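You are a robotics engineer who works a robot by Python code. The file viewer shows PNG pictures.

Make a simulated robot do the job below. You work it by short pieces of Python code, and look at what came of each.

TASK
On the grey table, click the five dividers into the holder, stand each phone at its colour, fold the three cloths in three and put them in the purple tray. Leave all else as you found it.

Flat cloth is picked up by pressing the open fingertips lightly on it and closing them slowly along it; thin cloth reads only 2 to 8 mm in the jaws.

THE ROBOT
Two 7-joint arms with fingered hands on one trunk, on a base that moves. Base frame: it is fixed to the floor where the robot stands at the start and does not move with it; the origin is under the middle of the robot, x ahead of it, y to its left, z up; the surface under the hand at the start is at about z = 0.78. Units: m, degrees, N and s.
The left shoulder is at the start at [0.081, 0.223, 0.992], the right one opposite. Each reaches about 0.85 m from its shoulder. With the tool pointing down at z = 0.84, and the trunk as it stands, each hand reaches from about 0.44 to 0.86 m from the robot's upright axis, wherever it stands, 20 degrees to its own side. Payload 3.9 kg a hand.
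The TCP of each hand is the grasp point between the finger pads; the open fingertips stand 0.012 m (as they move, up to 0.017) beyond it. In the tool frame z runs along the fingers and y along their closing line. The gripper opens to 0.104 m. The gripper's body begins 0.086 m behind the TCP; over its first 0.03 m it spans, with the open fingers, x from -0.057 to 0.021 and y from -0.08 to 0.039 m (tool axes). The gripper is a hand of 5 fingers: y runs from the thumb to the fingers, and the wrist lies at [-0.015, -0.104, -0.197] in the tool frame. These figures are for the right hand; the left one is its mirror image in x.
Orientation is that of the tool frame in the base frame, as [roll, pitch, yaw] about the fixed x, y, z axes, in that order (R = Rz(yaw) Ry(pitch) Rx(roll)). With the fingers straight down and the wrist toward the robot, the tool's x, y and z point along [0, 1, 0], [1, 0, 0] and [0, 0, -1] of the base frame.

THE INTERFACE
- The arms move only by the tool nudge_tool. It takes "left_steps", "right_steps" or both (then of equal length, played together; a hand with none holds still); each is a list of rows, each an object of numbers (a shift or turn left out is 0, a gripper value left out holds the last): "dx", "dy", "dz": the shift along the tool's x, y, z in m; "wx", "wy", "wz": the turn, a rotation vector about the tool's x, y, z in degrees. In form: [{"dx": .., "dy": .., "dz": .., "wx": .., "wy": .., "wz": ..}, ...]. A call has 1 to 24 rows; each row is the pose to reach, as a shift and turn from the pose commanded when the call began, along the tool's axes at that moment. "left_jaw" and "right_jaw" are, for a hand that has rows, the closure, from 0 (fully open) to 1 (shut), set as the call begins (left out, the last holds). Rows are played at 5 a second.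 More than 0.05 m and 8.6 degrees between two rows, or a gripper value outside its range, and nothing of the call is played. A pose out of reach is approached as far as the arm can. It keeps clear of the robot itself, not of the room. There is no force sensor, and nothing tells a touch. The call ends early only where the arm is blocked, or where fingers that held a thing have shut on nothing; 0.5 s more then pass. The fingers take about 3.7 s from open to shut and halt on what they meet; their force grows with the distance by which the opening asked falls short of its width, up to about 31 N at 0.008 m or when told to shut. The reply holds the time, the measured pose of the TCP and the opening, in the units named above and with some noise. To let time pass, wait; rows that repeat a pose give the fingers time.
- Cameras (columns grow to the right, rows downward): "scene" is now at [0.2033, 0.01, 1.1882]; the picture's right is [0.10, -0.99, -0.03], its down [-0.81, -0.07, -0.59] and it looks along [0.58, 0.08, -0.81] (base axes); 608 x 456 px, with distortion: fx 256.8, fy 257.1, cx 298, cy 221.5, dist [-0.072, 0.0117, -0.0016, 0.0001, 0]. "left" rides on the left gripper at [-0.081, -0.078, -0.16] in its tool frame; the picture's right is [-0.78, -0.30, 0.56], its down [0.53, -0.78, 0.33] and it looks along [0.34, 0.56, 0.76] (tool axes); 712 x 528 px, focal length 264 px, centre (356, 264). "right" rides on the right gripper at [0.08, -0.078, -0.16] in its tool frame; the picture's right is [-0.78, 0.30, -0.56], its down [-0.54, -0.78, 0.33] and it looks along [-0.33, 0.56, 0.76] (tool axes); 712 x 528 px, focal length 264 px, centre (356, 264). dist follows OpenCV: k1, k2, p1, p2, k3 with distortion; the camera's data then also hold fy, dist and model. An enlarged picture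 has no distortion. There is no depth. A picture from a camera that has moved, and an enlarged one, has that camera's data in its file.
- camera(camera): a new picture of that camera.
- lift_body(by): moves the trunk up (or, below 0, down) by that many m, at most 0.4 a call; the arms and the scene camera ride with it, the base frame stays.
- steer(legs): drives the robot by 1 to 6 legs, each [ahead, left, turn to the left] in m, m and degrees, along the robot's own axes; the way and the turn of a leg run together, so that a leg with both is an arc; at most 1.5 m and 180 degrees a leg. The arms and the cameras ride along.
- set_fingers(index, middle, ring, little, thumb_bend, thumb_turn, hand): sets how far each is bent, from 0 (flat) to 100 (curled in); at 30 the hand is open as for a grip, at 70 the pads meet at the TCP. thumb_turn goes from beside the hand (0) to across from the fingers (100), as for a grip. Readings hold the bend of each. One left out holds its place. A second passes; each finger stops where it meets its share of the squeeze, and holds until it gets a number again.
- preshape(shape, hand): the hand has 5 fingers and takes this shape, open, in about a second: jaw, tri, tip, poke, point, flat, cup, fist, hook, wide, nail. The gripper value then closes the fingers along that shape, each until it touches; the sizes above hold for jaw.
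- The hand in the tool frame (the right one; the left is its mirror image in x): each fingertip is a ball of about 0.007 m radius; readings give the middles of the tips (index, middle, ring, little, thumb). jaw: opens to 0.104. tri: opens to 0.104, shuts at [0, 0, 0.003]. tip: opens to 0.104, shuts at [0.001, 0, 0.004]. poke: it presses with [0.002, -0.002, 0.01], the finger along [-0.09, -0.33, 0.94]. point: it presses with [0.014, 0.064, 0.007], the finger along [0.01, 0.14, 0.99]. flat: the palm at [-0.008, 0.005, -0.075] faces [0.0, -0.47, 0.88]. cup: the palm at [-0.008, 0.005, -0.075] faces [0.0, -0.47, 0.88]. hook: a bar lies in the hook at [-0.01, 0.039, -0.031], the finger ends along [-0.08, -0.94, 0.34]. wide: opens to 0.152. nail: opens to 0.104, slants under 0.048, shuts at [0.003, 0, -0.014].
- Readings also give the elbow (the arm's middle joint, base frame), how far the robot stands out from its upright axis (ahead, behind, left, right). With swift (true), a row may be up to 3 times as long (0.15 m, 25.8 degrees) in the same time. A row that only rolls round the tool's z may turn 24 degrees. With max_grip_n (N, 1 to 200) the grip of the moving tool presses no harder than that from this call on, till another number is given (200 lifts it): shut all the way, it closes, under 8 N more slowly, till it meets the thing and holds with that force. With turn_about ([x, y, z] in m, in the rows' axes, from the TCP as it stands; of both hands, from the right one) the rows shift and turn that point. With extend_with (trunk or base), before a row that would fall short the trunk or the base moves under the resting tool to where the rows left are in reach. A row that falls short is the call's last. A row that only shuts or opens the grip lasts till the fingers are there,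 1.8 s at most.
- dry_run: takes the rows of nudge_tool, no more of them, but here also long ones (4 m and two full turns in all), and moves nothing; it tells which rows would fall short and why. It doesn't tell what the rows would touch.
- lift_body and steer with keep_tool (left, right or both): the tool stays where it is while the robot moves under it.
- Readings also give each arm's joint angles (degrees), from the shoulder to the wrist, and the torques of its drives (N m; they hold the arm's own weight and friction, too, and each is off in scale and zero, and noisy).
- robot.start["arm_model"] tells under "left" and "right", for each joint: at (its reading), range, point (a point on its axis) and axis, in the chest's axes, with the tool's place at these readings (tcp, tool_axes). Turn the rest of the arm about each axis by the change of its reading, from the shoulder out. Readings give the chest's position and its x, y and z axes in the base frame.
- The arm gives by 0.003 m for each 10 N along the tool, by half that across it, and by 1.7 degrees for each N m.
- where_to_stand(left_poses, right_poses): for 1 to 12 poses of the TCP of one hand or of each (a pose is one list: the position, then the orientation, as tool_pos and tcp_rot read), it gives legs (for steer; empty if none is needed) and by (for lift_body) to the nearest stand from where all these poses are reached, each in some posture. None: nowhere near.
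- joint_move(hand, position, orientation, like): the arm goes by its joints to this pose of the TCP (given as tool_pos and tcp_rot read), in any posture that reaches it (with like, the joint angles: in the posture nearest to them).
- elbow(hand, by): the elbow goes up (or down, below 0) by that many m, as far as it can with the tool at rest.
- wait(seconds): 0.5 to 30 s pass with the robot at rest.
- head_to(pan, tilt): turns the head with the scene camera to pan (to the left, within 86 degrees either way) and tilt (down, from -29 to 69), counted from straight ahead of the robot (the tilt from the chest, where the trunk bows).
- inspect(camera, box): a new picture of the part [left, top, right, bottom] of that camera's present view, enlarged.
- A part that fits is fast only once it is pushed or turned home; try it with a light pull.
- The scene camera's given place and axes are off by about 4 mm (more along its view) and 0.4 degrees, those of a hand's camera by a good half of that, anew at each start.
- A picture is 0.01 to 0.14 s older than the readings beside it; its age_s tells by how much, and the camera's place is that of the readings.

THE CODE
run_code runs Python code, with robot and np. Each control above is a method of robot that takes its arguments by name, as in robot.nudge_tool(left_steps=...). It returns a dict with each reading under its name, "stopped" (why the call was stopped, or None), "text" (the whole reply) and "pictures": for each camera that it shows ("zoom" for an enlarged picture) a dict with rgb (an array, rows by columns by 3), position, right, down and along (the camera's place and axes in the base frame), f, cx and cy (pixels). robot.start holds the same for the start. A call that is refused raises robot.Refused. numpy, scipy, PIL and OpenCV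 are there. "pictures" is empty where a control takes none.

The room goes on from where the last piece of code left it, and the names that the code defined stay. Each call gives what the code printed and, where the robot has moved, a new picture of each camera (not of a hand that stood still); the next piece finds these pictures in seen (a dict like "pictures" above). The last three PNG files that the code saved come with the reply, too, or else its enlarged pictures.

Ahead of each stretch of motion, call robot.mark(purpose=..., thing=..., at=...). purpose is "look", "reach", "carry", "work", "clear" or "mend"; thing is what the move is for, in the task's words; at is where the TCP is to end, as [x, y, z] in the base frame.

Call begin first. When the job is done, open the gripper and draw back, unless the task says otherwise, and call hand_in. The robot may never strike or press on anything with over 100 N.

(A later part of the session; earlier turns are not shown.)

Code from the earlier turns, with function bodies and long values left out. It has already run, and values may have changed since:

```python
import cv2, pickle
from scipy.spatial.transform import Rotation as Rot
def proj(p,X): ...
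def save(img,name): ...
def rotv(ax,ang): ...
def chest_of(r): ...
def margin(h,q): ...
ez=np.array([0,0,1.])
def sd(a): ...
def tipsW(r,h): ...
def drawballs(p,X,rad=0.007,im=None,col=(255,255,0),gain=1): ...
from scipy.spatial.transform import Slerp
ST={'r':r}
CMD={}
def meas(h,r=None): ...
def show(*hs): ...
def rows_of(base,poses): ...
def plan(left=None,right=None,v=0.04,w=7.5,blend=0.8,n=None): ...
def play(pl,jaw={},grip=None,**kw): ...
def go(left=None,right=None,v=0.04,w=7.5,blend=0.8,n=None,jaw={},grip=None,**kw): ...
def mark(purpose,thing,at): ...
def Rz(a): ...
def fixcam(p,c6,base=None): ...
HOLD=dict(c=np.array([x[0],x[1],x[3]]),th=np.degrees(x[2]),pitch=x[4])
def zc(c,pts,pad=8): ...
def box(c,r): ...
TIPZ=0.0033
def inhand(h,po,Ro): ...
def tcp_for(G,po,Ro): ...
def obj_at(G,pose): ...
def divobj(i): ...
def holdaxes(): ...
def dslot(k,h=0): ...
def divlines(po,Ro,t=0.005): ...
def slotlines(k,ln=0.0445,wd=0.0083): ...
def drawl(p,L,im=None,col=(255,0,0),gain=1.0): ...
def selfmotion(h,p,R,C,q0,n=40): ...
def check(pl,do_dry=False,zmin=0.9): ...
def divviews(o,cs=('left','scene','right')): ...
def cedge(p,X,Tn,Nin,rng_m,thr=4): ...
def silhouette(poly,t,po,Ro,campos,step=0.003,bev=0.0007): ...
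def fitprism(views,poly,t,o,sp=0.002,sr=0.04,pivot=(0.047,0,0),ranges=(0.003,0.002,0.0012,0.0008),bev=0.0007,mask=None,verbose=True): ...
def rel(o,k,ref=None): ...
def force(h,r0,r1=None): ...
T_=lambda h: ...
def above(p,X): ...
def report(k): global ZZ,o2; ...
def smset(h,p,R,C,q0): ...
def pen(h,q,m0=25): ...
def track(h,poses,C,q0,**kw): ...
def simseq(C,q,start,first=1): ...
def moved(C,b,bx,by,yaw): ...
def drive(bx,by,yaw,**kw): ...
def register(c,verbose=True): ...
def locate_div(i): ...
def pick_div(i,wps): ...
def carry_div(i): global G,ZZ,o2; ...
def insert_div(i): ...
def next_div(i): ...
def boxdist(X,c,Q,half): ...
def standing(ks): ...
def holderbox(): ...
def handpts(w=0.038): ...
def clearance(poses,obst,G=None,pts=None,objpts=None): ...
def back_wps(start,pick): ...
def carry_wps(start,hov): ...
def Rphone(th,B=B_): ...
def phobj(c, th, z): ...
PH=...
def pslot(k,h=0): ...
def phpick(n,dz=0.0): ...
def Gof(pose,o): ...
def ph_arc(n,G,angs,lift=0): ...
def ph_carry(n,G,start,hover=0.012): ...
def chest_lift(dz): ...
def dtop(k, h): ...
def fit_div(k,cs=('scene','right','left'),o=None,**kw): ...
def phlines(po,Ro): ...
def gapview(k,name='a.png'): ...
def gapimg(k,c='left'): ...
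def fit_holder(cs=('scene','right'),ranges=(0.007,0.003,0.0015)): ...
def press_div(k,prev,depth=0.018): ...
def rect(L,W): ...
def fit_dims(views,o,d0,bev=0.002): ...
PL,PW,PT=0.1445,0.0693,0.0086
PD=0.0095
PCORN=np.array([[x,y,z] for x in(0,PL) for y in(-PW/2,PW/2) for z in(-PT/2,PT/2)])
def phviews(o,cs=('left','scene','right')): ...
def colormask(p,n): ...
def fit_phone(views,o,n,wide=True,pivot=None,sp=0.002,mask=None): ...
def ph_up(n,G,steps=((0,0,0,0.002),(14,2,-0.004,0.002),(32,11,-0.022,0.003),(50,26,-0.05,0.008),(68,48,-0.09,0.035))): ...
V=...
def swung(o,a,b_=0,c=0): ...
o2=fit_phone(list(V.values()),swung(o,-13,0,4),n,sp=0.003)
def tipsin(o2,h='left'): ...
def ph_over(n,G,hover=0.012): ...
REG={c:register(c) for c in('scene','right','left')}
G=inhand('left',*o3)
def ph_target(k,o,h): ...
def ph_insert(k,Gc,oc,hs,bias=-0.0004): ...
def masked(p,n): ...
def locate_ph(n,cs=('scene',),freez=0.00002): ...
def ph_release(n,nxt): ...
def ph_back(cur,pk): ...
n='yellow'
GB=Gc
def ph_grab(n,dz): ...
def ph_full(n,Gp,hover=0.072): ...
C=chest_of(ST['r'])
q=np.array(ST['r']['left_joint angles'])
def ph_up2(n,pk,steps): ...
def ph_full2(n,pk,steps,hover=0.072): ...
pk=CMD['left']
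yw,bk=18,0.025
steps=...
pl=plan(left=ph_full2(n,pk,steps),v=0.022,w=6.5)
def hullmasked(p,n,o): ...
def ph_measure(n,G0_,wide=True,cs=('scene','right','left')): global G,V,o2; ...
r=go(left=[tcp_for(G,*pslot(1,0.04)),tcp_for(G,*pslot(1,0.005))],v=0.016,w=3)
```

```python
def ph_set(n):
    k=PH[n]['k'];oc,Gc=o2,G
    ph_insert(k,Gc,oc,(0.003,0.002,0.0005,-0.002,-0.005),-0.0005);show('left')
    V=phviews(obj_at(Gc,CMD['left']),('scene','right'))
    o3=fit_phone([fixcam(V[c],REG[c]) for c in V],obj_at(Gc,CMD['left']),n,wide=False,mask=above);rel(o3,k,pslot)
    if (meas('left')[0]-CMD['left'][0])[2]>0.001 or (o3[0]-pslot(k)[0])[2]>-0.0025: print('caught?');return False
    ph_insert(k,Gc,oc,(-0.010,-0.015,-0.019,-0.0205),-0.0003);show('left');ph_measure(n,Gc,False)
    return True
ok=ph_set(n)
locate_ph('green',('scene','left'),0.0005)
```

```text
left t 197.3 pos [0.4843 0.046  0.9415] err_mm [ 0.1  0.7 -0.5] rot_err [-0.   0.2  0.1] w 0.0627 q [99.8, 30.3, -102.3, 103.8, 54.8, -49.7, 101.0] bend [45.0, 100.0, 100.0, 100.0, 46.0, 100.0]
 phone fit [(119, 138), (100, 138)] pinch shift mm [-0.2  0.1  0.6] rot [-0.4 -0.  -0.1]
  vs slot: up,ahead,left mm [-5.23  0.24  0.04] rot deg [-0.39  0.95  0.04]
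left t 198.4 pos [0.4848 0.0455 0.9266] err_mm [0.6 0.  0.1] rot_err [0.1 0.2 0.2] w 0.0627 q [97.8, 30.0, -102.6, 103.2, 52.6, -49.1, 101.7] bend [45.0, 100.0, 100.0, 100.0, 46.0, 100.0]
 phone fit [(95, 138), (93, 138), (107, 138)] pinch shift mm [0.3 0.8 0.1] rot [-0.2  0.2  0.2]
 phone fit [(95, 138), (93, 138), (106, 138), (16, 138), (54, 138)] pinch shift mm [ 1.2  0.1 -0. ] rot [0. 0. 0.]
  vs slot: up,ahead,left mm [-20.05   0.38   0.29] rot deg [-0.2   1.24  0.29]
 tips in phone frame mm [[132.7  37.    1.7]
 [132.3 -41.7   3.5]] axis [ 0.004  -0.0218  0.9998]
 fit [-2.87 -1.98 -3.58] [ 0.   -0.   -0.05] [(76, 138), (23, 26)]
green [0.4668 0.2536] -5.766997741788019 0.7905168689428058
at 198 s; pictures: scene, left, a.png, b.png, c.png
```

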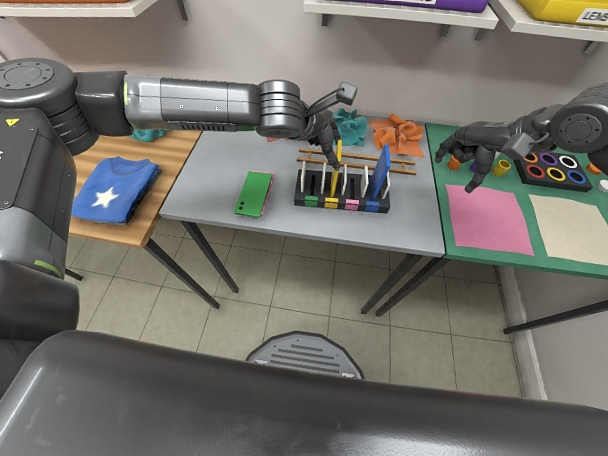

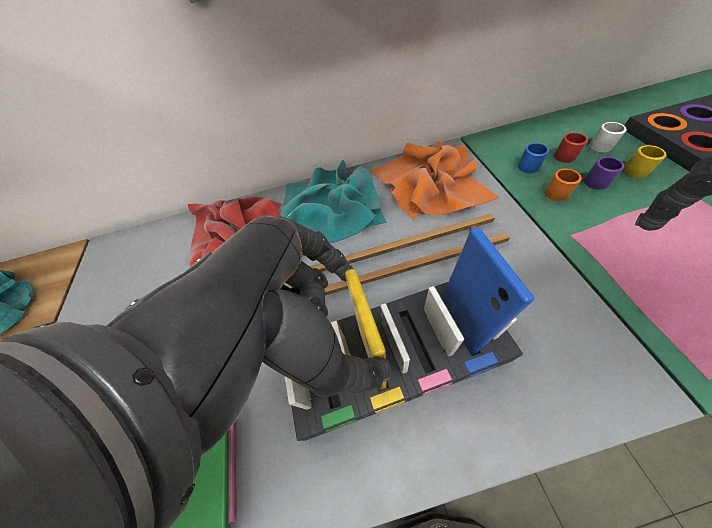

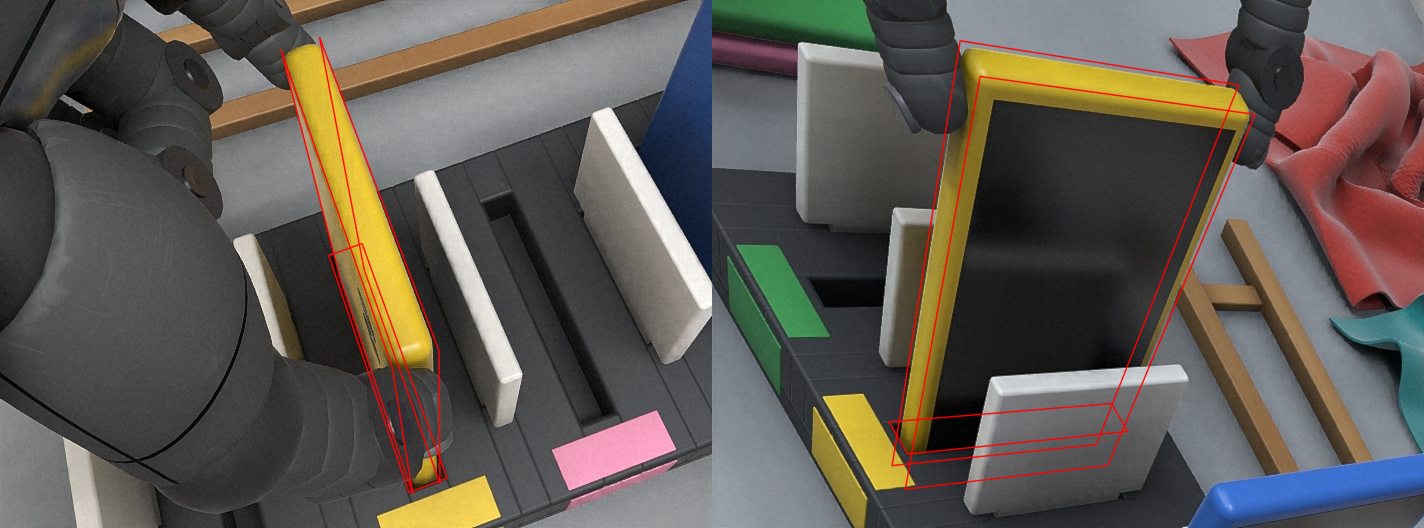

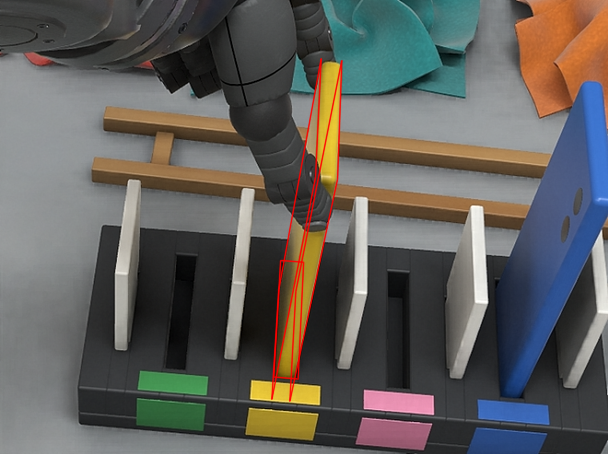

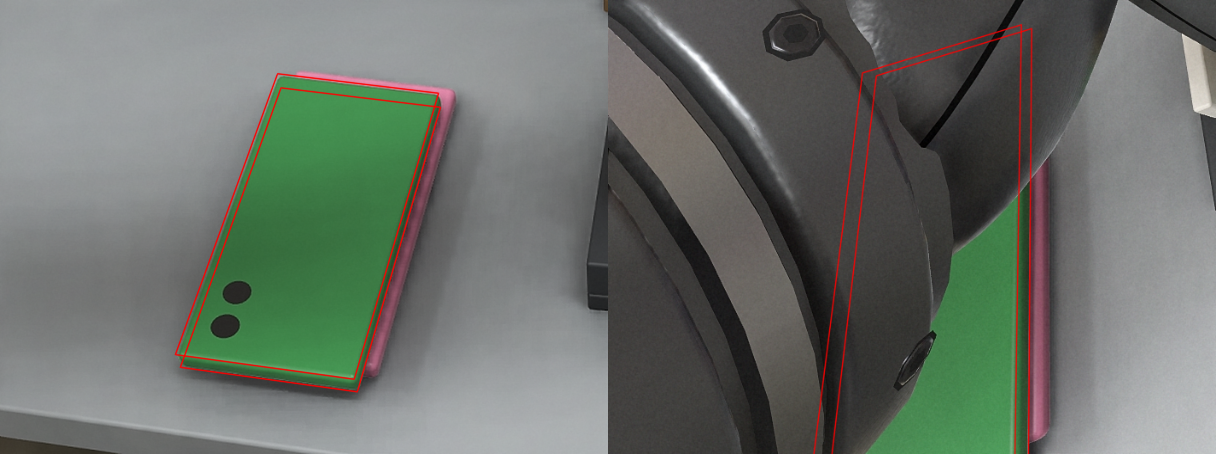

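```python
GY=G
PH['green'].update(c=[0.4637,0.2519],th=-5.72,z=0.7941)
ph_release('yellow','green')
n='green';PD=0.0078;pk=phpick(n,0.0015)
pl=plan(left=ph_back(CMD['left'],pk),v=0.032,w=7.5)
print(clearance(pl['left'],standing(range(5))+holderbox(),None,handpts(0.049)))
if check(pl,True):
    mark('reach','green phone',pk[0]);r=play(pl);show('left')
    if not r['stopped']:
        Gp=ph_grab(n,0.0015)
        z=zc('left',box(CMD['left'][0],0.04),4);save(drawballs(z,tipsW(ST['r'],'left')[[0,4]],gain=1.3),'a.png')
        steps=((1,0,0,0,0.001),(13,2,0.003,-0.003,0.001),(31,10,0.008,-0.012,0.002),(50,25,0.02,-0.02,0.008),(68,48,0.04,-0.03,0.04))
        pl=plan(left=ph_full2(n,CMD['left'],steps),v=0.022,w=6.5);check(pl,True)
        print(clearance(pl['left'],standing(range(5))+holderbox(),GB,handpts(0.04),PCORN))
```

```text
[ 76  89  92  89  88  92 102 107 111 104  94  85  78  75  75  77  79  78  78]
left 20 rows; elbow z min 1.107 end [0.1306 0.6159 1.1069] margin min 11 ok True q [  83.   72. -121.  128.  -43.  -22.   40.]
dry 20 rows: every row is in reach
left fingertips at the last pose, as now bent (base frame): [[0.391, 0.21, 0.84], [0.352, 0.268, 0.874], [0.353, 0.27, 0.892], [0.353, 0.271, 0.906], [0.4, 0.307, 0.84]]
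left t 204.9 pos [0.3919 0.2586 0.8419] err_mm [ 0.2 -0.  -0.3] rot_err [-0.1  0.2  0.1] w 0.0813 q [82.2, 72.5, -120.3, 128.7, -41.4, -21.8, 38.7] bend [38.0, 93.0, 95.0, 96.0, 39.0, 98.0]
left 5 rows; elbow z min 1.079 end [0.1422 0.6066 1.0792] margin min 18 ok True q [  72.   68. -116.  121.  -55.  -23.   49.]
left t 206.2 pos [0.3973 0.2581 0.7973] err_mm [ 0.6 -0.5  0.1] rot_err [-0.1  0.1  0.1] w 0.0813 q [71.3, 68.5, -115.0, 121.8, -54.0, -23.1, 47.9] bend [38.0, 93.0, 95.0, 96.0, 39.0, 98.0]
[0.0001, 0.0475, 0.0043] [0.0001, -0.0502, 0.0026]
left t 208.1 pos [0.3973 0.258  0.7977] err_mm [ 0.6 -0.6  0.5] rot_err [-0.2  0.1  0.3] w 0.0646 q [71.4, 68.6, -115.0, 121.8, -53.9, -23.1, 48.0] bend [46.0, 99.0, 100.0, 100.0, 44.0, 100.0]
[-0.0002, 0.0377, 0.0039] [0.0004, -0.0404, 0.003] [[0.397  0.2201 0.7958]
 [0.4039 0.2979 0.7965]]
left 24 rows; elbow z min 1.088 end [0.2578 0.461  1.2744] margin min 1 ok True q [ 124.   33. -120.  106.   75.  -41.   94.]
dry 24 rows: every row is in reach
left fingertips at the last pose, as now bent (base frame): [[0.523, 0.092, 1.015], [0.483, 0.129, 1.066], [0.482, 0.146, 1.066], [0.483, 0.159, 1.065], [0.444, 0.097, 1.016]]
[67 68 70 72 75 78 77 77 78 82 87 87 87 85 85 78 72 58 37 19 13 13 17]
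at 208 s; pictures: scene, left, a.png
```

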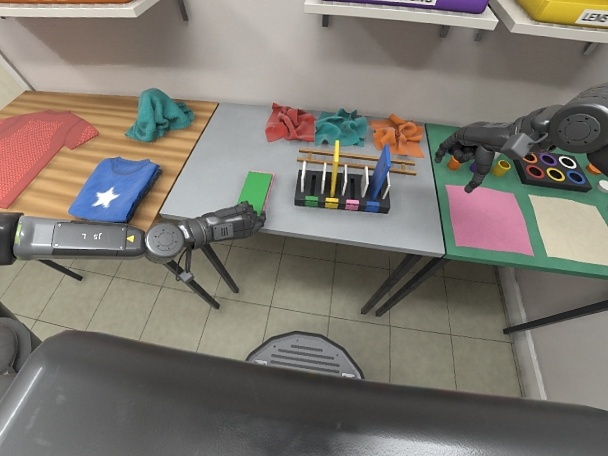

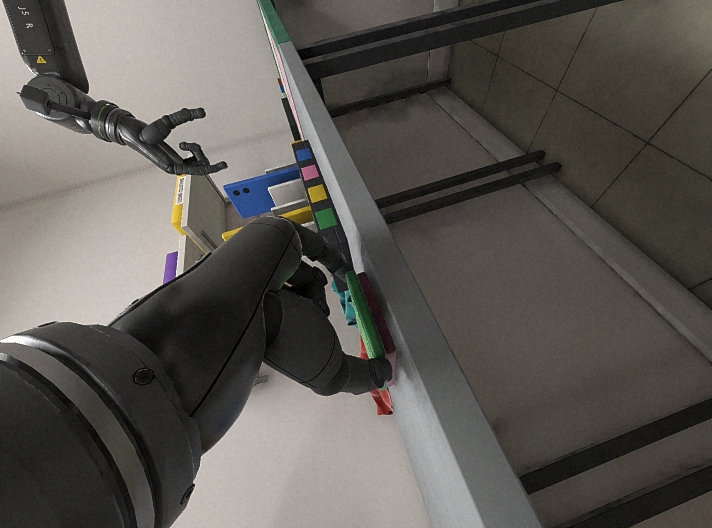

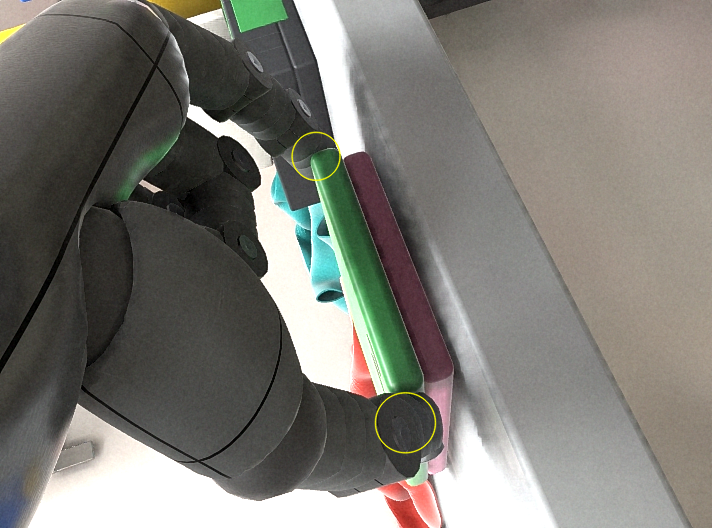

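```python
GB=GY
def best_lift(n,pk):
    C=chest_of(ST['r']);q=np.array(ST['r']['left_joint angles']);best=None
    for yw in(2,7,12):
        for fw in(0,0.01):
            steps=((1,0,0,0,0.001),(13,yw,fw*0.3,-0.002,0.001),(31,yw+9,fw,-0.008,0.002),(50,yw+22,0.012+fw,-0.018,0.008),(68,50,0.04,-0.03,0.04))
            pl=plan(left=ph_full2(n,pk,steps),v=0.022,w=6.5);o=track('left',pl['left'],C,q)
            m=min(margin('left',z) for z,_,_ in o) if all(k for _,_,k in o) else -1;st_=abs(np.diff([z for z,_,_ in o],axis=0)).max()
            print(yw,fw,round(m),round(st_));sc=min(m,20)-0.3*st_-0.1*yw
            if best is None or sc>best[0]: best=(sc,pl)
    return best[1]
pl=best_lift(n,CMD['left'])
if check(pl,True):
    mark('carry','green phone',tcp_for(GB,*pslot(0,-0.02))[0])
    r=play(pl);show('left');print(r['left_fingertips'][0],r['left_fingertips'][4]);ph_measure(n,GB)
```

```text
2 0 2 20
2 0.01 2 20
7 0 15 19
7 0.01 13 19
12 0 13 16
12 0.01 15 16
left 24 rows; elbow z min 1.087 end [0.2554 0.4771 1.2606] margin min 15 ok True q [ 122.   36. -118.  107.   73.  -38.   96.]
dry 24 rows: every row is in reach
left fingertips at the last pose, as now bent (base frame): [[0.524, 0.096, 1.014], [0.484, 0.136, 1.063], [0.483, 0.154, 1.061], [0.484, 0.167, 1.06], [0.445, 0.101, 1.015]]
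left t 214.3 pos [0.486  0.1004 1.0183] err_mm [ 0.3  0.4 -0.2] rot_err [-0.  -0.1 -0.1] w 0.0634 q [120.9, 36.9, -116.4, 107.6, 71.9, -39.5, 95.6] bend [46.0, 100.0, 100.0, 100.0, 45.0, 100.0]
[-0.0002, 0.0377, 0.0039] [-0.0008, -0.0396, 0.0031]
 phone fit [(82, 138), (40, 138), (97, 138)] pinch shift mm [-1.5 -0.9 -0.1] rot [-0.   0.6 -0.2]
 phone fit [(88, 138), (39, 138), (83, 138), (138, 138), (39, 138)] pinch shift mm [ 0.9 -0.1 -0.1] rot [ 0.2  0.1 -0.1]
  vs slot: up,ahead,left mm [70.44 -0.34  1.59] rot deg [ 0.15  0.74 -0.3 ]
 tips in phone frame mm [[133.2  36.8   1.3]
 [134.6 -40.5   2. ]] axis [-0.0058 -0.0127  0.9999]
at 214 s; pictures: scene, left, a.png, b.png
```

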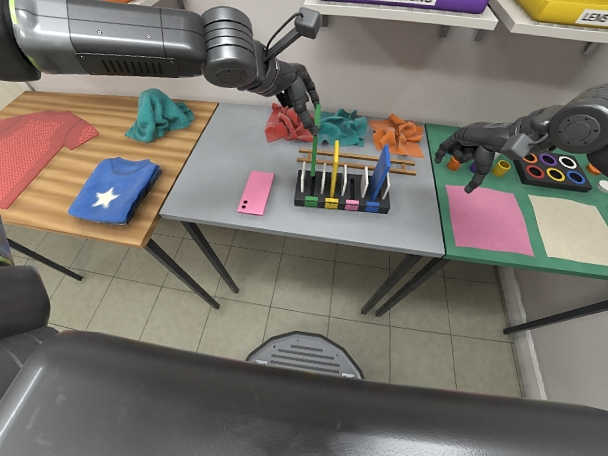

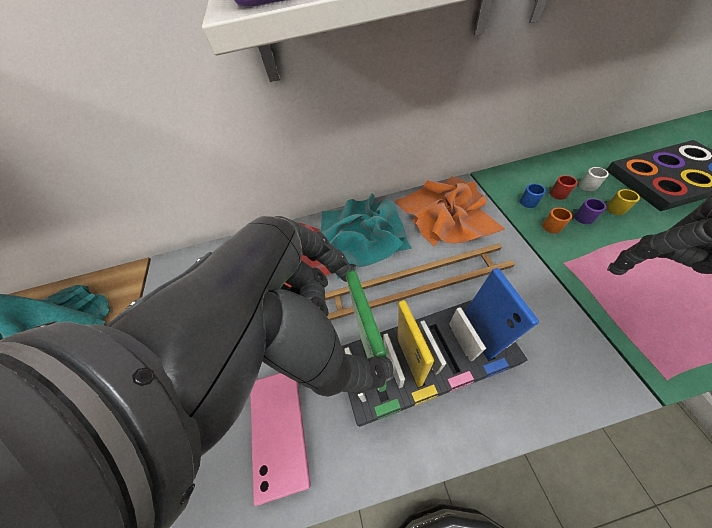

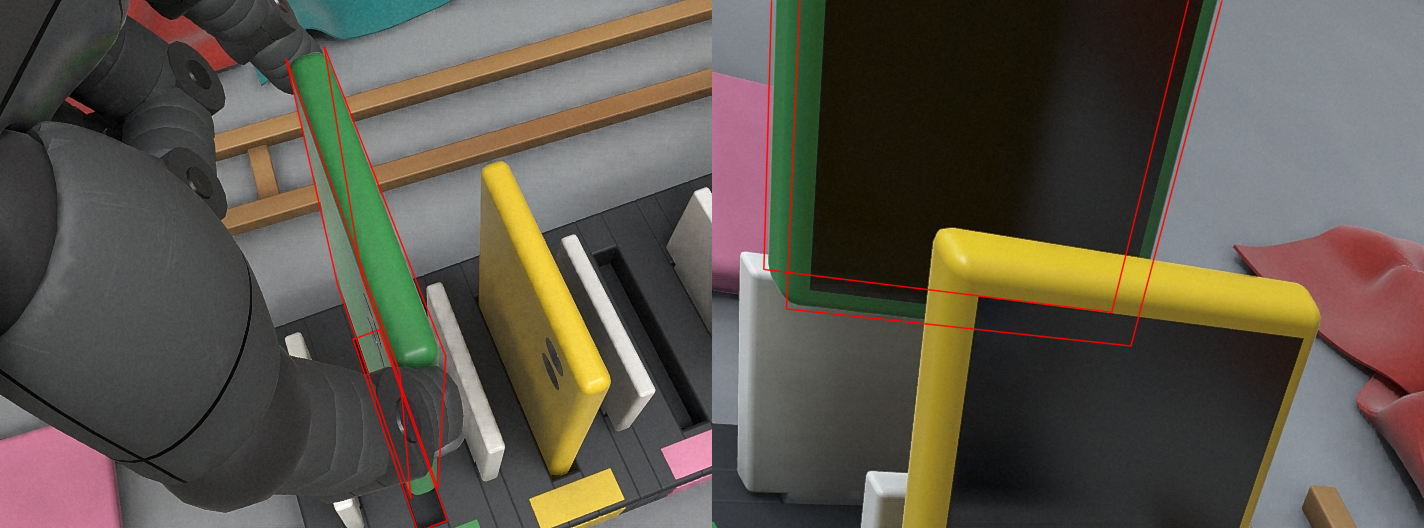

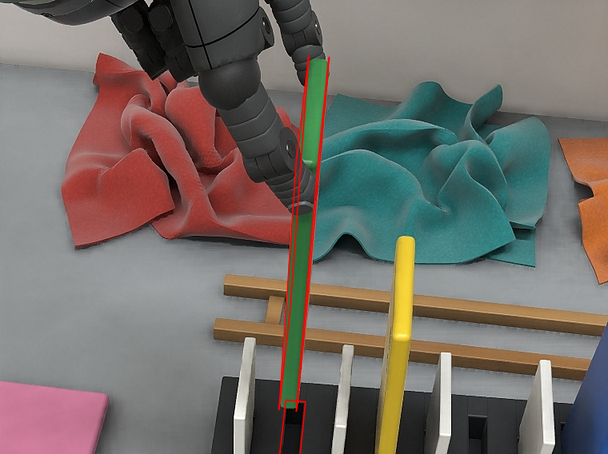

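```python
locate_ph('pink',('scene','left'))
oc=o2;r=go(left=[tcp_for(G,*ph_target(0,oc,0.04)),tcp_for(G,*ph_target(0,oc,0.005))],v=0.016,w=3);show('left');ph_measure(n,G,False)
e=pslot(0)[1].T@(o2[0]-pslot(0)[0])
if abs(e[1])<0.003 and abs(e[2])<0.003 and e[0]>0.003: ok=ph_set(n)
```

```text
fit [ 1.25 -0.88  0.01] [0.   0.   0.04] [(113, 138), (36, 120)]
pink [0.4745 0.2484] -5.664455984771343 0.7855116961382531
left t 215.9 pos [0.4862 0.0988 0.9524] err_mm [ 0.2  0.4 -0.7] rot_err [-0.1 -0.1 -0.1] w 0.0642 q [112.6, 36.3, -117.7, 108.0, 57.8, -37.3, 104.2] bend [46.0, 100.0, 100.0, 100.0, 45.0, 100.0]
 phone fit [(54, 138), (58, 138), (95, 138)] pinch shift mm [ 2.2 -0.2  0.8] rot [-0.7 -0.4 -0.3]
 phone fit [(67, 138), (60, 138), (99, 138), (99, 138), (58, 138)] pinch shift mm [-1.9 -0.2 -0.3] rot [-0.   0.1 -0.1]
  vs slot: up,ahead,left mm [ 4.3   0.43 -0.07] rot deg [-0.75  0.52 -0.63]
 tips in phone frame mm [[133.3  37.1   1.3]
 [134.2 -41.5   1.9]] axis [-0.0114 -0.0085  0.9999]
left t 217.1 pos [0.4855 0.098  0.9434] err_mm [-0.   0.  -0.4] rot_err [-0.   0.  -0.3] w 0.0642 q [111.1, 36.2, -117.4, 108.1, 55.5, -37.9, 105.9] bend [46.0, 100.0, 100.0, 100.0, 45.0, 100.0]
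 phone fit [(88, 138), (57, 138)] pinch shift mm [ 1.2 -0.3 -0.7] rot [-0.5  0.4 -0. ]
  vs slot: up,ahead,left mm [-3.83 -0.3  -0.15] rot deg [-0.47  0.95 -0.64]
left t 218.1 pos [0.4855 0.098  0.9282] err_mm [-0.  -0.2 -0.1] rot_err [-0.  -0.1 -0.3] w 0.0635 q [108.6, 36.2, -117.1, 107.8, 52.3, -37.8, 107.3] bend [46.0, 100.0, 100.0, 100.0, 45.0, 100.0]
 phone fit [(58, 138), (65, 138), (104, 138)] pinch shift mm [ 0.4  0.1 -0.8] rot [-0.   0.5  0.2]
 phone fit [(60, 138), (65, 138), (104, 138), (7, 138), (24, 138)] pinch shift mm [ 1.1 -0.1  0. ] rot [-0.  -0.  -0.1]
  vs slot: up,ahead,left mm [-19.95  -0.33   0.14] rot deg [-0.02  1.05 -0.49]
 tips in phone frame mm [[133.4  36.9   1.4]
 [135.8 -40.6   0.3]] axis [-0.0094 -0.0179  0.9998]
at 218 s; pictures: scene, left, c.png, a.png, b.png
```

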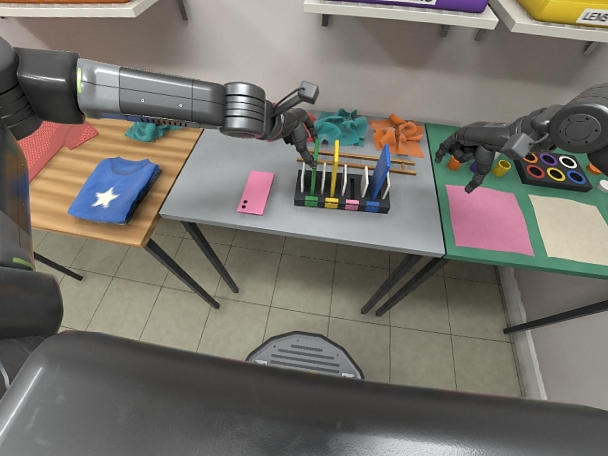

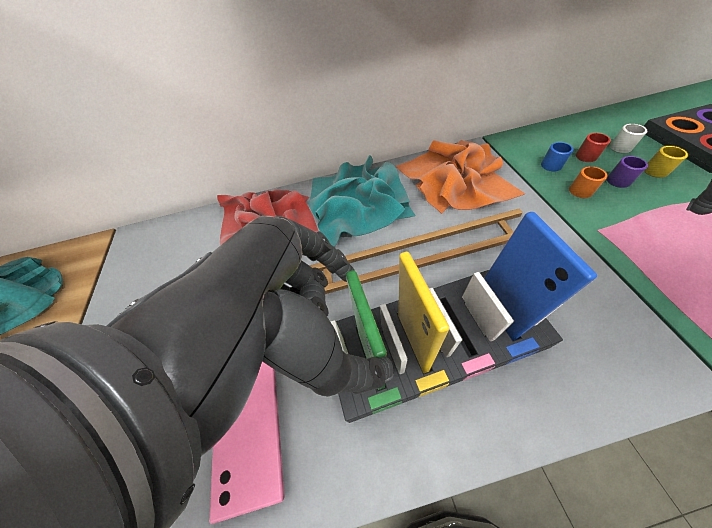

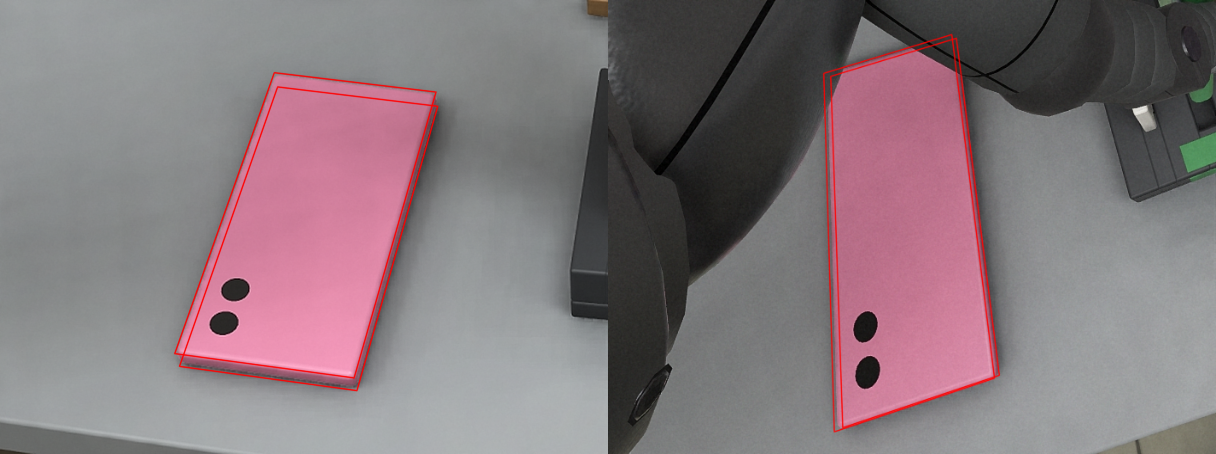

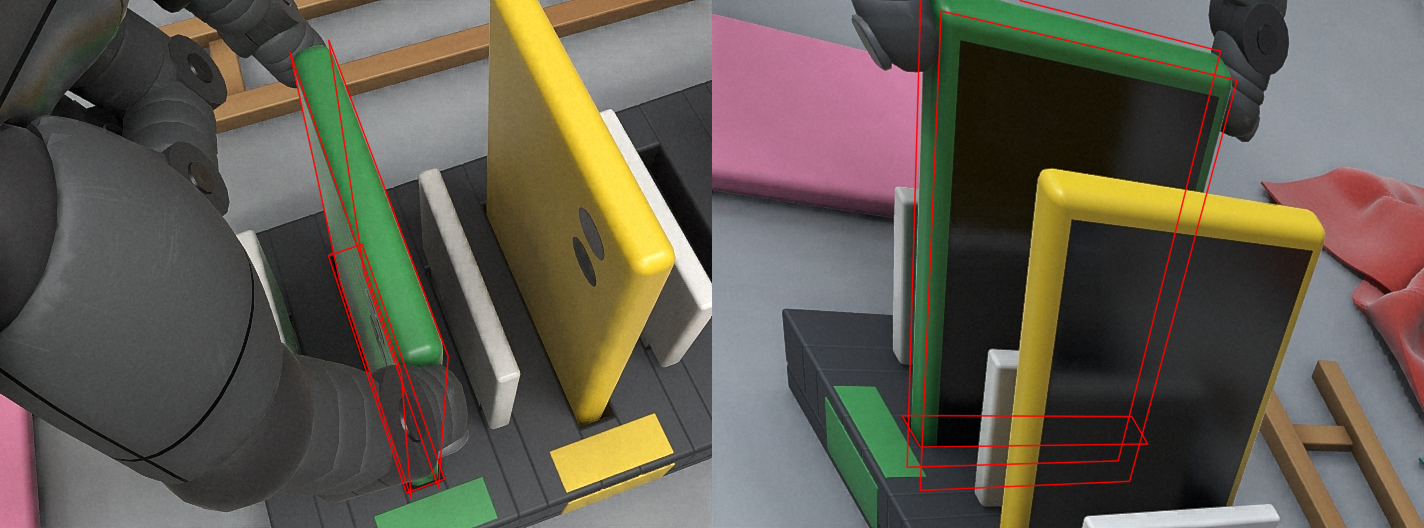

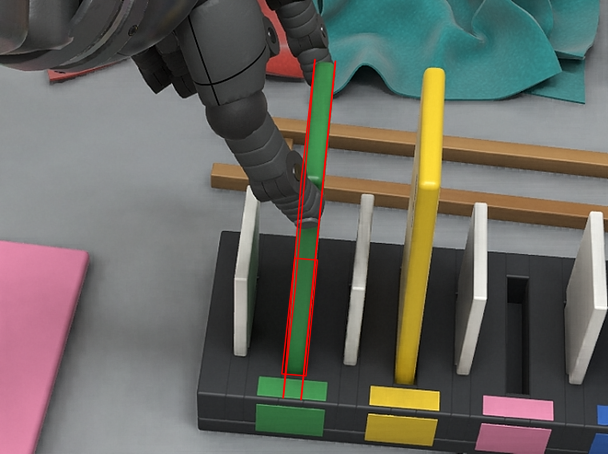

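```python
GG=G
def standing_ph(ks): return [(pslot(k,-0.02+PL/2)[0],Rz(HOLD['th']),np.array([PW/2,0.0043+0.006,PL/2])) for k in ks]
fin=tcp_for(GG,*pslot(2,-0.02));print('tilt',np.degrees(np.arcsin(-fin[1][2,2])))
H=np.array([[0.01,0.028,-0.037,0.0095],[0.01,0.005,-0.04,0.0095],[0.027,0.026,-0.039,0.0095],[0.034,0.026,-0.039,0.008],[0.027,0.003,-0.043,0.0095],[0.046,0.02,-0.05,0.0095],[0.053,0.02,-0.05,0.008],[0.045,0.025,-0.08,0.014]])
X=fin[0]+H[:,:3]@fin[1].T;print(np.round((np.min([boxdist(X,*o) for o in standing_ph([0,1])],0)-H[:,3])*1e3,1))
ph_release('green','pink')
n='pink';PD=0.0085;pk=phpick(n,0.0022)
pl=plan(left=ph_back(CMD['left'],pk),v=0.032,w=7.5)
if check(pl,True):
    mark('reach','pink phone',pk[0]);r=play(pl);show('left')
    if not r['stopped']:
        locate_ph(n,('scene',))
        Gp=ph_grab(n,0.0022)
        z=zc('left',box(CMD['left'][0],0.04),4);save(drawballs(z,tipsW(ST['r'],'left')[[0,4]],gain=1.3),'a.png')
```

```text
tilt 59.454201336685834
[12.2 14.1  2.6  0.6  6.3  4.2  7.2 25.7]
left 20 rows; elbow z min 1.099 end [0.1396 0.6109 1.0991] margin min 13 ok True q [  80.   70. -118.  126.  -43.  -21.   41.]
dry 20 rows: every row is in reach
left fingertips at the last pose, as now bent (base frame): [[0.402, 0.206, 0.832], [0.364, 0.264, 0.866], [0.364, 0.266, 0.885], [0.365, 0.266, 0.898], [0.411, 0.305, 0.831]]
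left t 224.2 pos [0.4034 0.2545 0.8343] err_mm [ 0.2 -0.5  0. ] rot_err [-0.2  0.1  0. ] w 0.0837 q [81.7, 69.9, -120.1, 125.8, -43.5, -21.9, 41.8] bend [38.0, 93.0, 95.0, 96.0, 38.0, 99.0]
 fit [-0.26 -0.17 -0.  ] [ 0.   -0.   -0.11] [(75, 76)]
pink [0.4748 0.2485] -5.774438475965565 0.7854987094598657
left 5 rows; elbow z min 1.075 end [0.1524 0.6    1.0746] margin min 21 ok True q [  72.   66. -115.  118.  -57.  -23.   52.]
left t 225.6 pos [0.4088 0.2545 0.7886] err_mm [ 0.3 -0.8 -0.7] rot_err [-0.2  0.1  0.2] w 0.0837 q [73.4, 65.8, -117.6, 118.8, -56.6, -23.8, 52.2] bend [37.0, 93.0, 95.0, 96.0, 38.0, 99.0]
[0.0004, 0.0487, 0.0043] [0.0015, -0.0501, 0.0038]
left t 227.5 pos [0.4088 0.2548 0.7885] err_mm [ 0.3 -0.5 -0.8] rot_err [-0.1  0.1  0.2] w 0.0626 q [73.5, 65.8, -117.7, 118.8, -56.4, -23.8, 52.0] bend [45.0, 99.0, 100.0, 100.0, 46.0, 100.0]
[0.0, 0.0389, 0.0037] [0.0021, -0.0395, 0.0033] [[0.4082 0.2158 0.7868]
 [0.4165 0.2937 0.7887]]
at 228 s; pictures: scene, left, c.png, a.png
```

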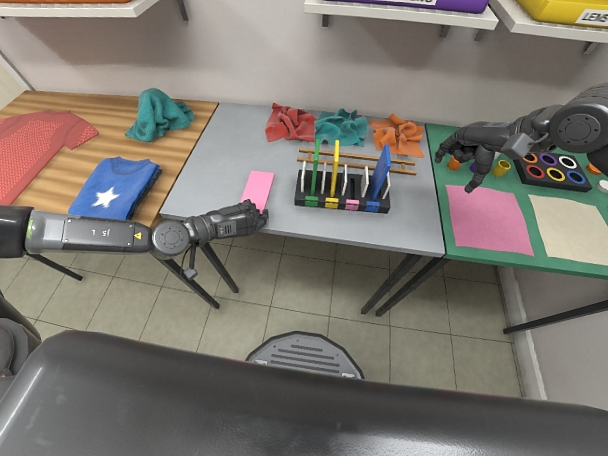

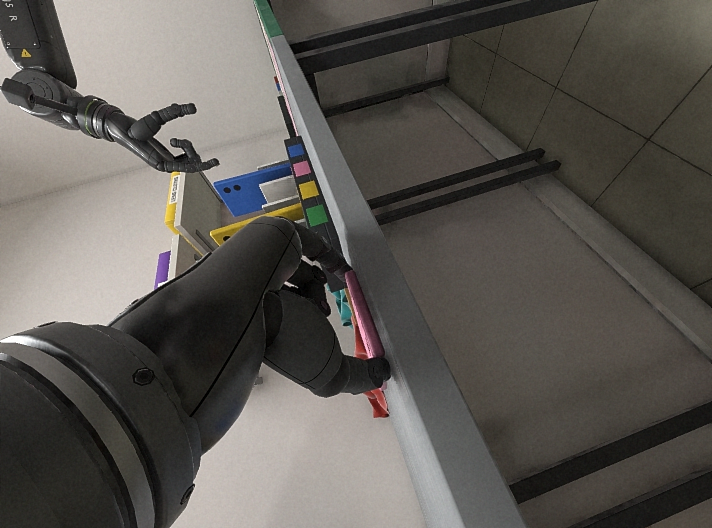

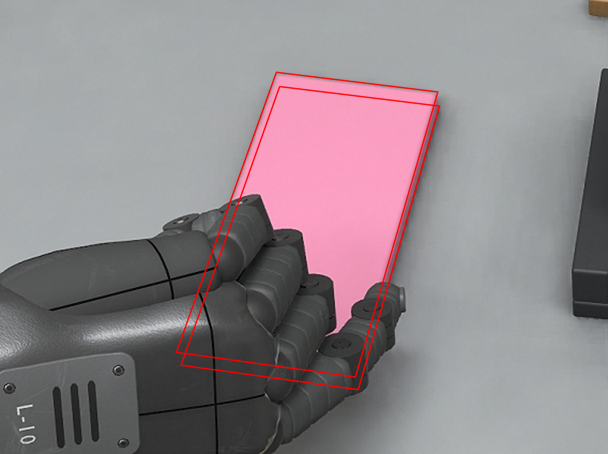

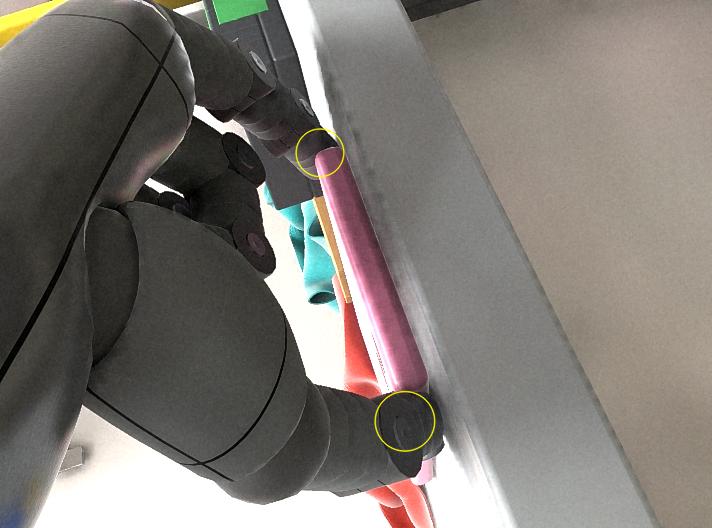

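```python
GB=GY
def ph_full2(n,pk,steps,hover=0.148):
    W=ph_up2(n,pk,steps);k=PH[n]['k'];hv=tcp_for(GB,*pslot(k,hover));p,R=W[-1]
    mid=np.array([0.5*(p[0]+hv[0][0]),0.19,hv[0][2]])
    return W+[(mid,Slerp([0,1],Rot.from_matrix([R,hv[1]]))(0.8).as_matrix()),(hv[0]+[0,-0.004,0],hv[1]),tcp_for(GB,*pslot(k,0.125)),tcp_for(GB,*pslot(k,0.075))]
pl=best_lift(n,CMD['left'])
cl=clearance(pl['left'],standing(range(5))+holderbox()+standing_ph([0,1,3]),GB,handpts(0.04),np.r_[PCORN,PCORN*[1,0,1]]);print(cl)
if check(pl,True) and cl.min()>9:
    mark('carry','pink phone',tcp_for(GB,*pslot(2,-0.02))[0])
    r=play(pl);show('left');print(r['left_fingertips'][0],r['left_fingertips'][4]);ph_measure(n,GB)
```

```text
2 0 1 22
2 0.01 1 25
7 0 10 18
7 0.01 5 19
12 0 16 16
12 0.01 17 16
[68 66 65 65 67 71 69 69 70 71 73 78 82 84 89 84 84 86 82 72 53 34 22 21 21 21 21 23 33 34 35 30 22]
left 34 rows; elbow z min 1.085 end [0.2833 0.3816 1.2822] margin min 17 ok True q [ 122.   18. -118.   98.   72.  -39.  108.]
dry 34 rows: every row is in reach
left fingertips at the last pose, as now bent (base frame): [[0.52, -0.008, 1.018], [0.479, 0.032, 1.065], [0.477, 0.049, 1.064], [0.478, 0.062, 1.063], [0.441, -0.002, 1.018]]
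left t 236.0 pos [ 0.4818 -0.004   1.0211] err_mm [ 1.  -0.2 -0.4] rot_err [ 0.1  0.2 -0.2] w 0.0624 q [123.2, 18.0, -118.5, 99.0, 72.8, -38.6, 107.6] bend [45.0, 100.0, 100.0, 100.0, 46.0, 100.0]
[0.0, 0.0389, 0.0037] [-0.0007, -0.0399, 0.002]
 phone fit [(116, 138), (67, 138), (101, 138)] pinch shift mm [ 0.7 -1.4 -0.5] rot [0.4 0.5 0.4]
 phone fit [(114, 138), (104, 138), (97, 138), (86, 138), (50, 138)] pinch shift mm [-1.2  1.8 -0.5] rot [0.2 0.  0.1]
  vs slot: up,ahead,left mm [73.52 -0.81  0.42] rot deg [0.6  0.58 0.51]
 tips in phone frame mm [[133.4  37.3   1.4]
 [134.8 -41.5   3.2]] axis [ 0.0085 -0.0105  0.9999]
at 236 s; pictures: scene, left, a.png, b.png
```

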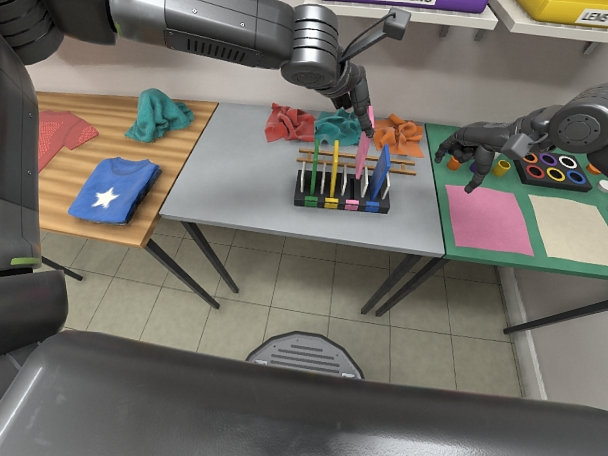

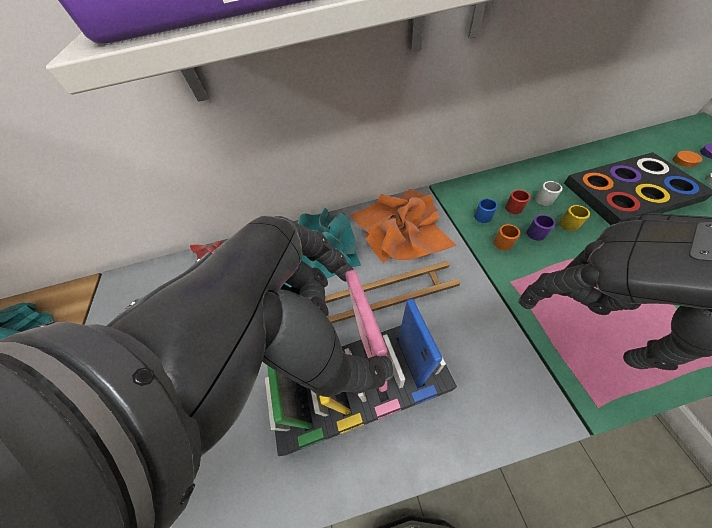

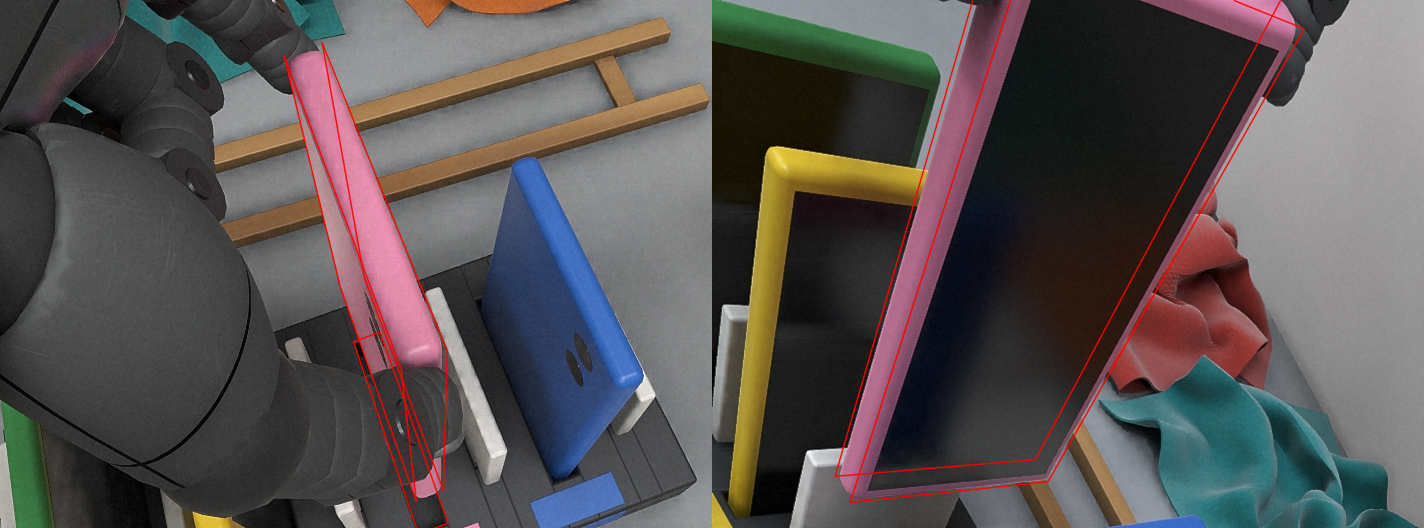

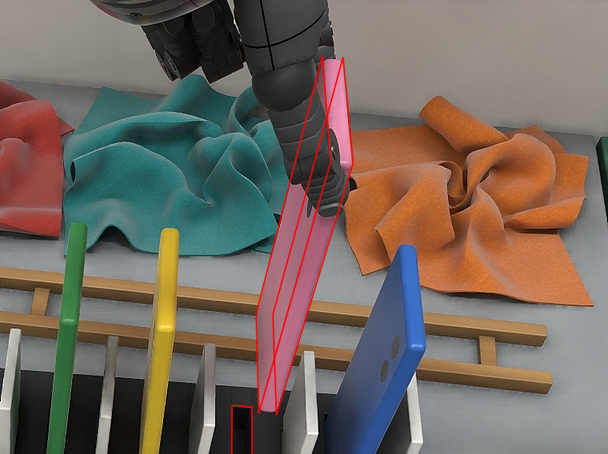

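```python
oc=o2;r=go(left=[tcp_for(G,*ph_target(2,oc,0.04)),tcp_for(G,*ph_target(2,oc,0.005))],v=0.016,w=3);show('left');ph_measure(n,G,False)
e=pslot(2)[1].T@(o2[0]-pslot(2)[0])
if abs(e[1])<0.003 and abs(e[2])<0.003 and e[0]>0.003:
    oc,Gc=o2,G;k=2
    ph_insert(k,Gc,oc,(0.003,0.002,0.0005,-0.002,-0.005,-0.008),-0.0003);show('left')
    V=phviews(obj_at(Gc,CMD['left']),('scene','right'))
    o3=fit_phone([fixcam(V[c],REG[c]) for c in V],obj_at(Gc,CMD['left']),n,wide=False,mask=above);rel(o3,k,pslot)
    if (meas('left')[0]-CMD['left'][0])[2]<0.001 and (o3[0]-pslot(k)[0])[2]<-0.005:
        p,R=CMD['left'];c=p+TIPZ*R[:,2];P_=[]
        for a,dz in((2,0.002),(5,0.004),(8,0.007),(10.5,0.010),(12,0.012)):
            Rr=rotv(holdaxes()[0],a)@R;P_.append((c-dz*ez-TIPZ*Rr[:,2],Rr))
        play({'left':P_});show('left');ph_measure(n,Gof(CMD['left'],pslot(2,-0.02)),False)
```

```text
left t 237.7 pos [ 0.4824 -0.0039  0.9523] err_mm [ 0.8  0.3 -0.7] rot_err [ 0.2  0.4 -0.2] w 0.0621 q [115.5, 17.1, -121.0, 99.3, 58.9, -36.7, 116.6] bend [45.0, 100.0, 100.0, 100.0, 47.0, 100.0]
 phone fit [(116, 138), (108, 138), (97, 138)] pinch shift mm [-1.4 -0.5  1.6] rot [-1.6  0.7 -0.9]
 phone fit [(117, 138), (108, 138), (98, 138), (48, 138), (37, 138)] pinch shift mm [ 1.2  0.  -0. ] rot [0. 0. 0.]
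  vs slot: up,ahead,left mm [3.79 1.47 3.23] rot deg [-1.57  1.28 -0.31]
 tips in phone frame mm [[133.7  37.5   1.4]
 [134.1 -41.    2.5]] axis [-0.0067 -0.022   0.9997]
at 238 s; pictures: scene, left, a.png, b.png
```

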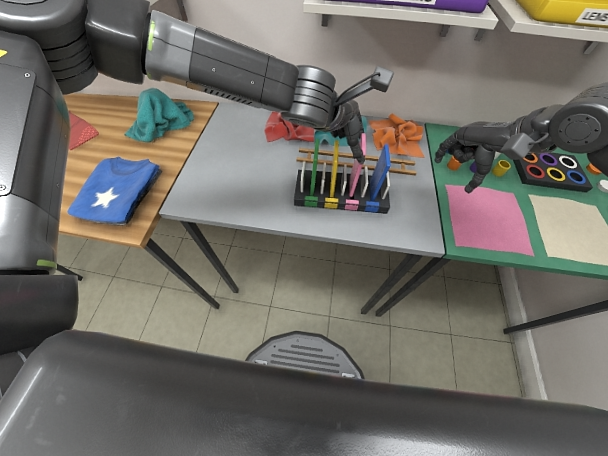

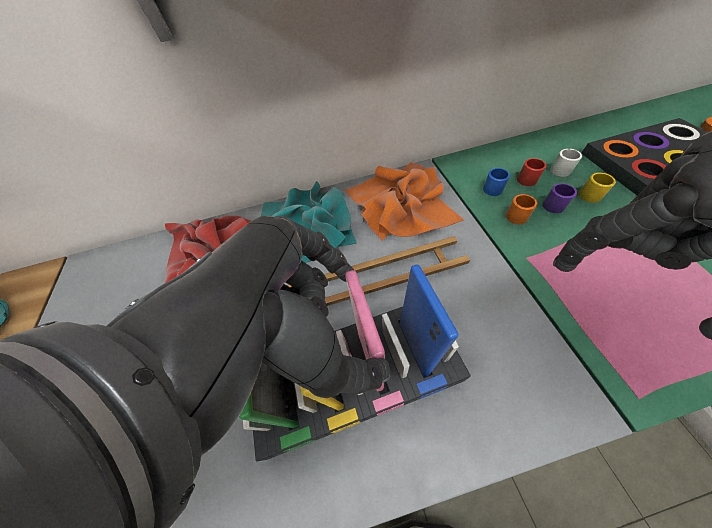

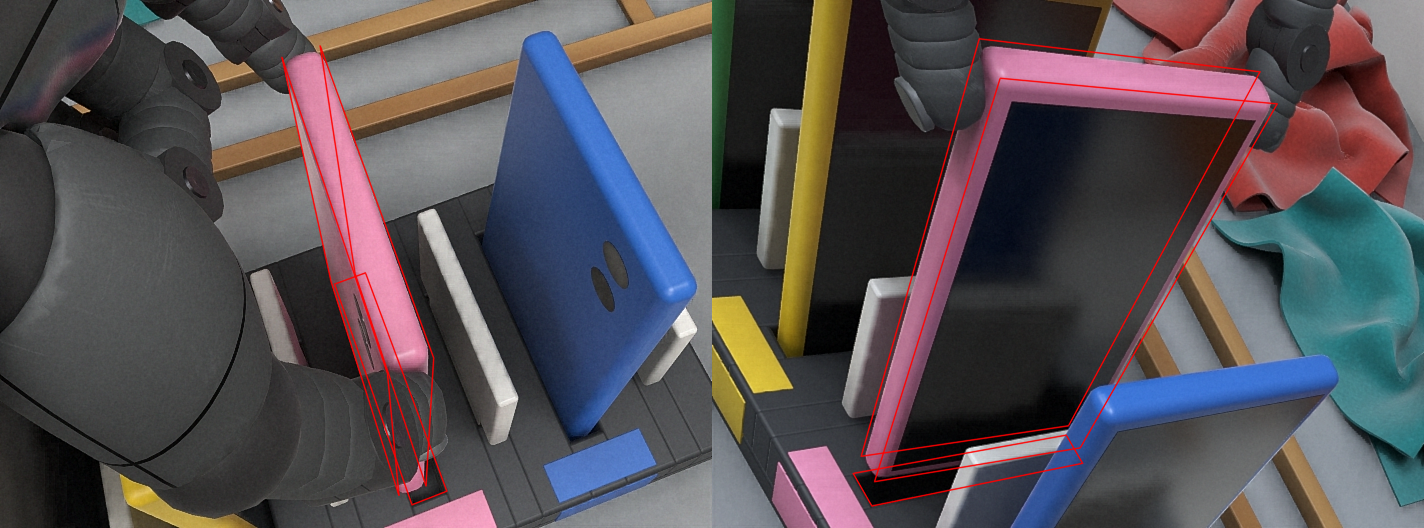

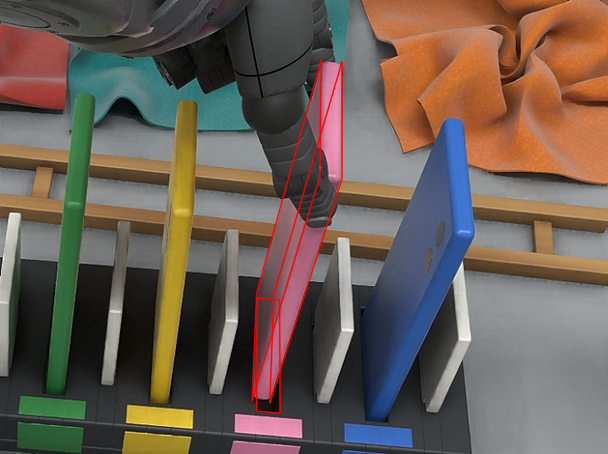

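```python
oc,Gc=o2,G;k=2
ph_insert(k,Gc,oc,(0.004,0.003,0.002),-0.0005);ph_measure(n,Gc,False)
e=pslot(2)[1].T@(o2[0]-pslot(2)[0])
if abs(e[1])<0.0015 and abs(e[2])<0.0018:
    oc,Gc=o2,G
    ph_insert(k,Gc,oc,(0.0005,-0.002,-0.005,-0.008),0);show('left')
    V=phviews(obj_at(Gc,CMD['left']),('scene','right'))
    o3=fit_phone([fixcam(V[c],REG[c]) for c in V],obj_at(Gc,CMD['left']),n,wide=False,mask=above);rel(o3,k,pslot)
    if (meas('left')[0]-CMD['left'][0])[2]<0.001 and (o3[0]-pslot(k)[0])[2]<-0.005:
        p,R=CMD['left'];c=p+TIPZ*R[:,2];P_=[]
        for a,dz in((2,0.002),(5,0.004),(8,0.007),(10.5,0.010),(12,0.012)):
            Rr=rotv(holdaxes()[0],a)@R;P_.append((c-dz*ez-TIPZ*Rr[:,2],Rr))
        play({'left':P_});show('left');ph_measure(n,Gof(CMD['left'],pslot(2,-0.02)),False)
```

```text
phone fit [(111, 138), (103, 138), (110, 138)] pinch shift mm [ 1.1 -0.3 -0.6] rot [ 0.2 -1.4 -0.5]
 phone fit [(112, 138), (103, 138), (110, 138), (102, 138), (41, 138)] pinch shift mm [ 1.2  0.1 -0. ] rot [0.  0.  0.1]
  vs slot: up,ahead,left mm [ 3.26  0.83 -4.63] rot deg [ 0.17 -0.16 -0.75]
 tips in phone frame mm [[133.5  37.4   1.4]
 [133.9 -41.1   2.9]] axis [-0.0129  0.0034  0.9999]
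at 239 s; pictures: scene, left, a.png, b.png
```

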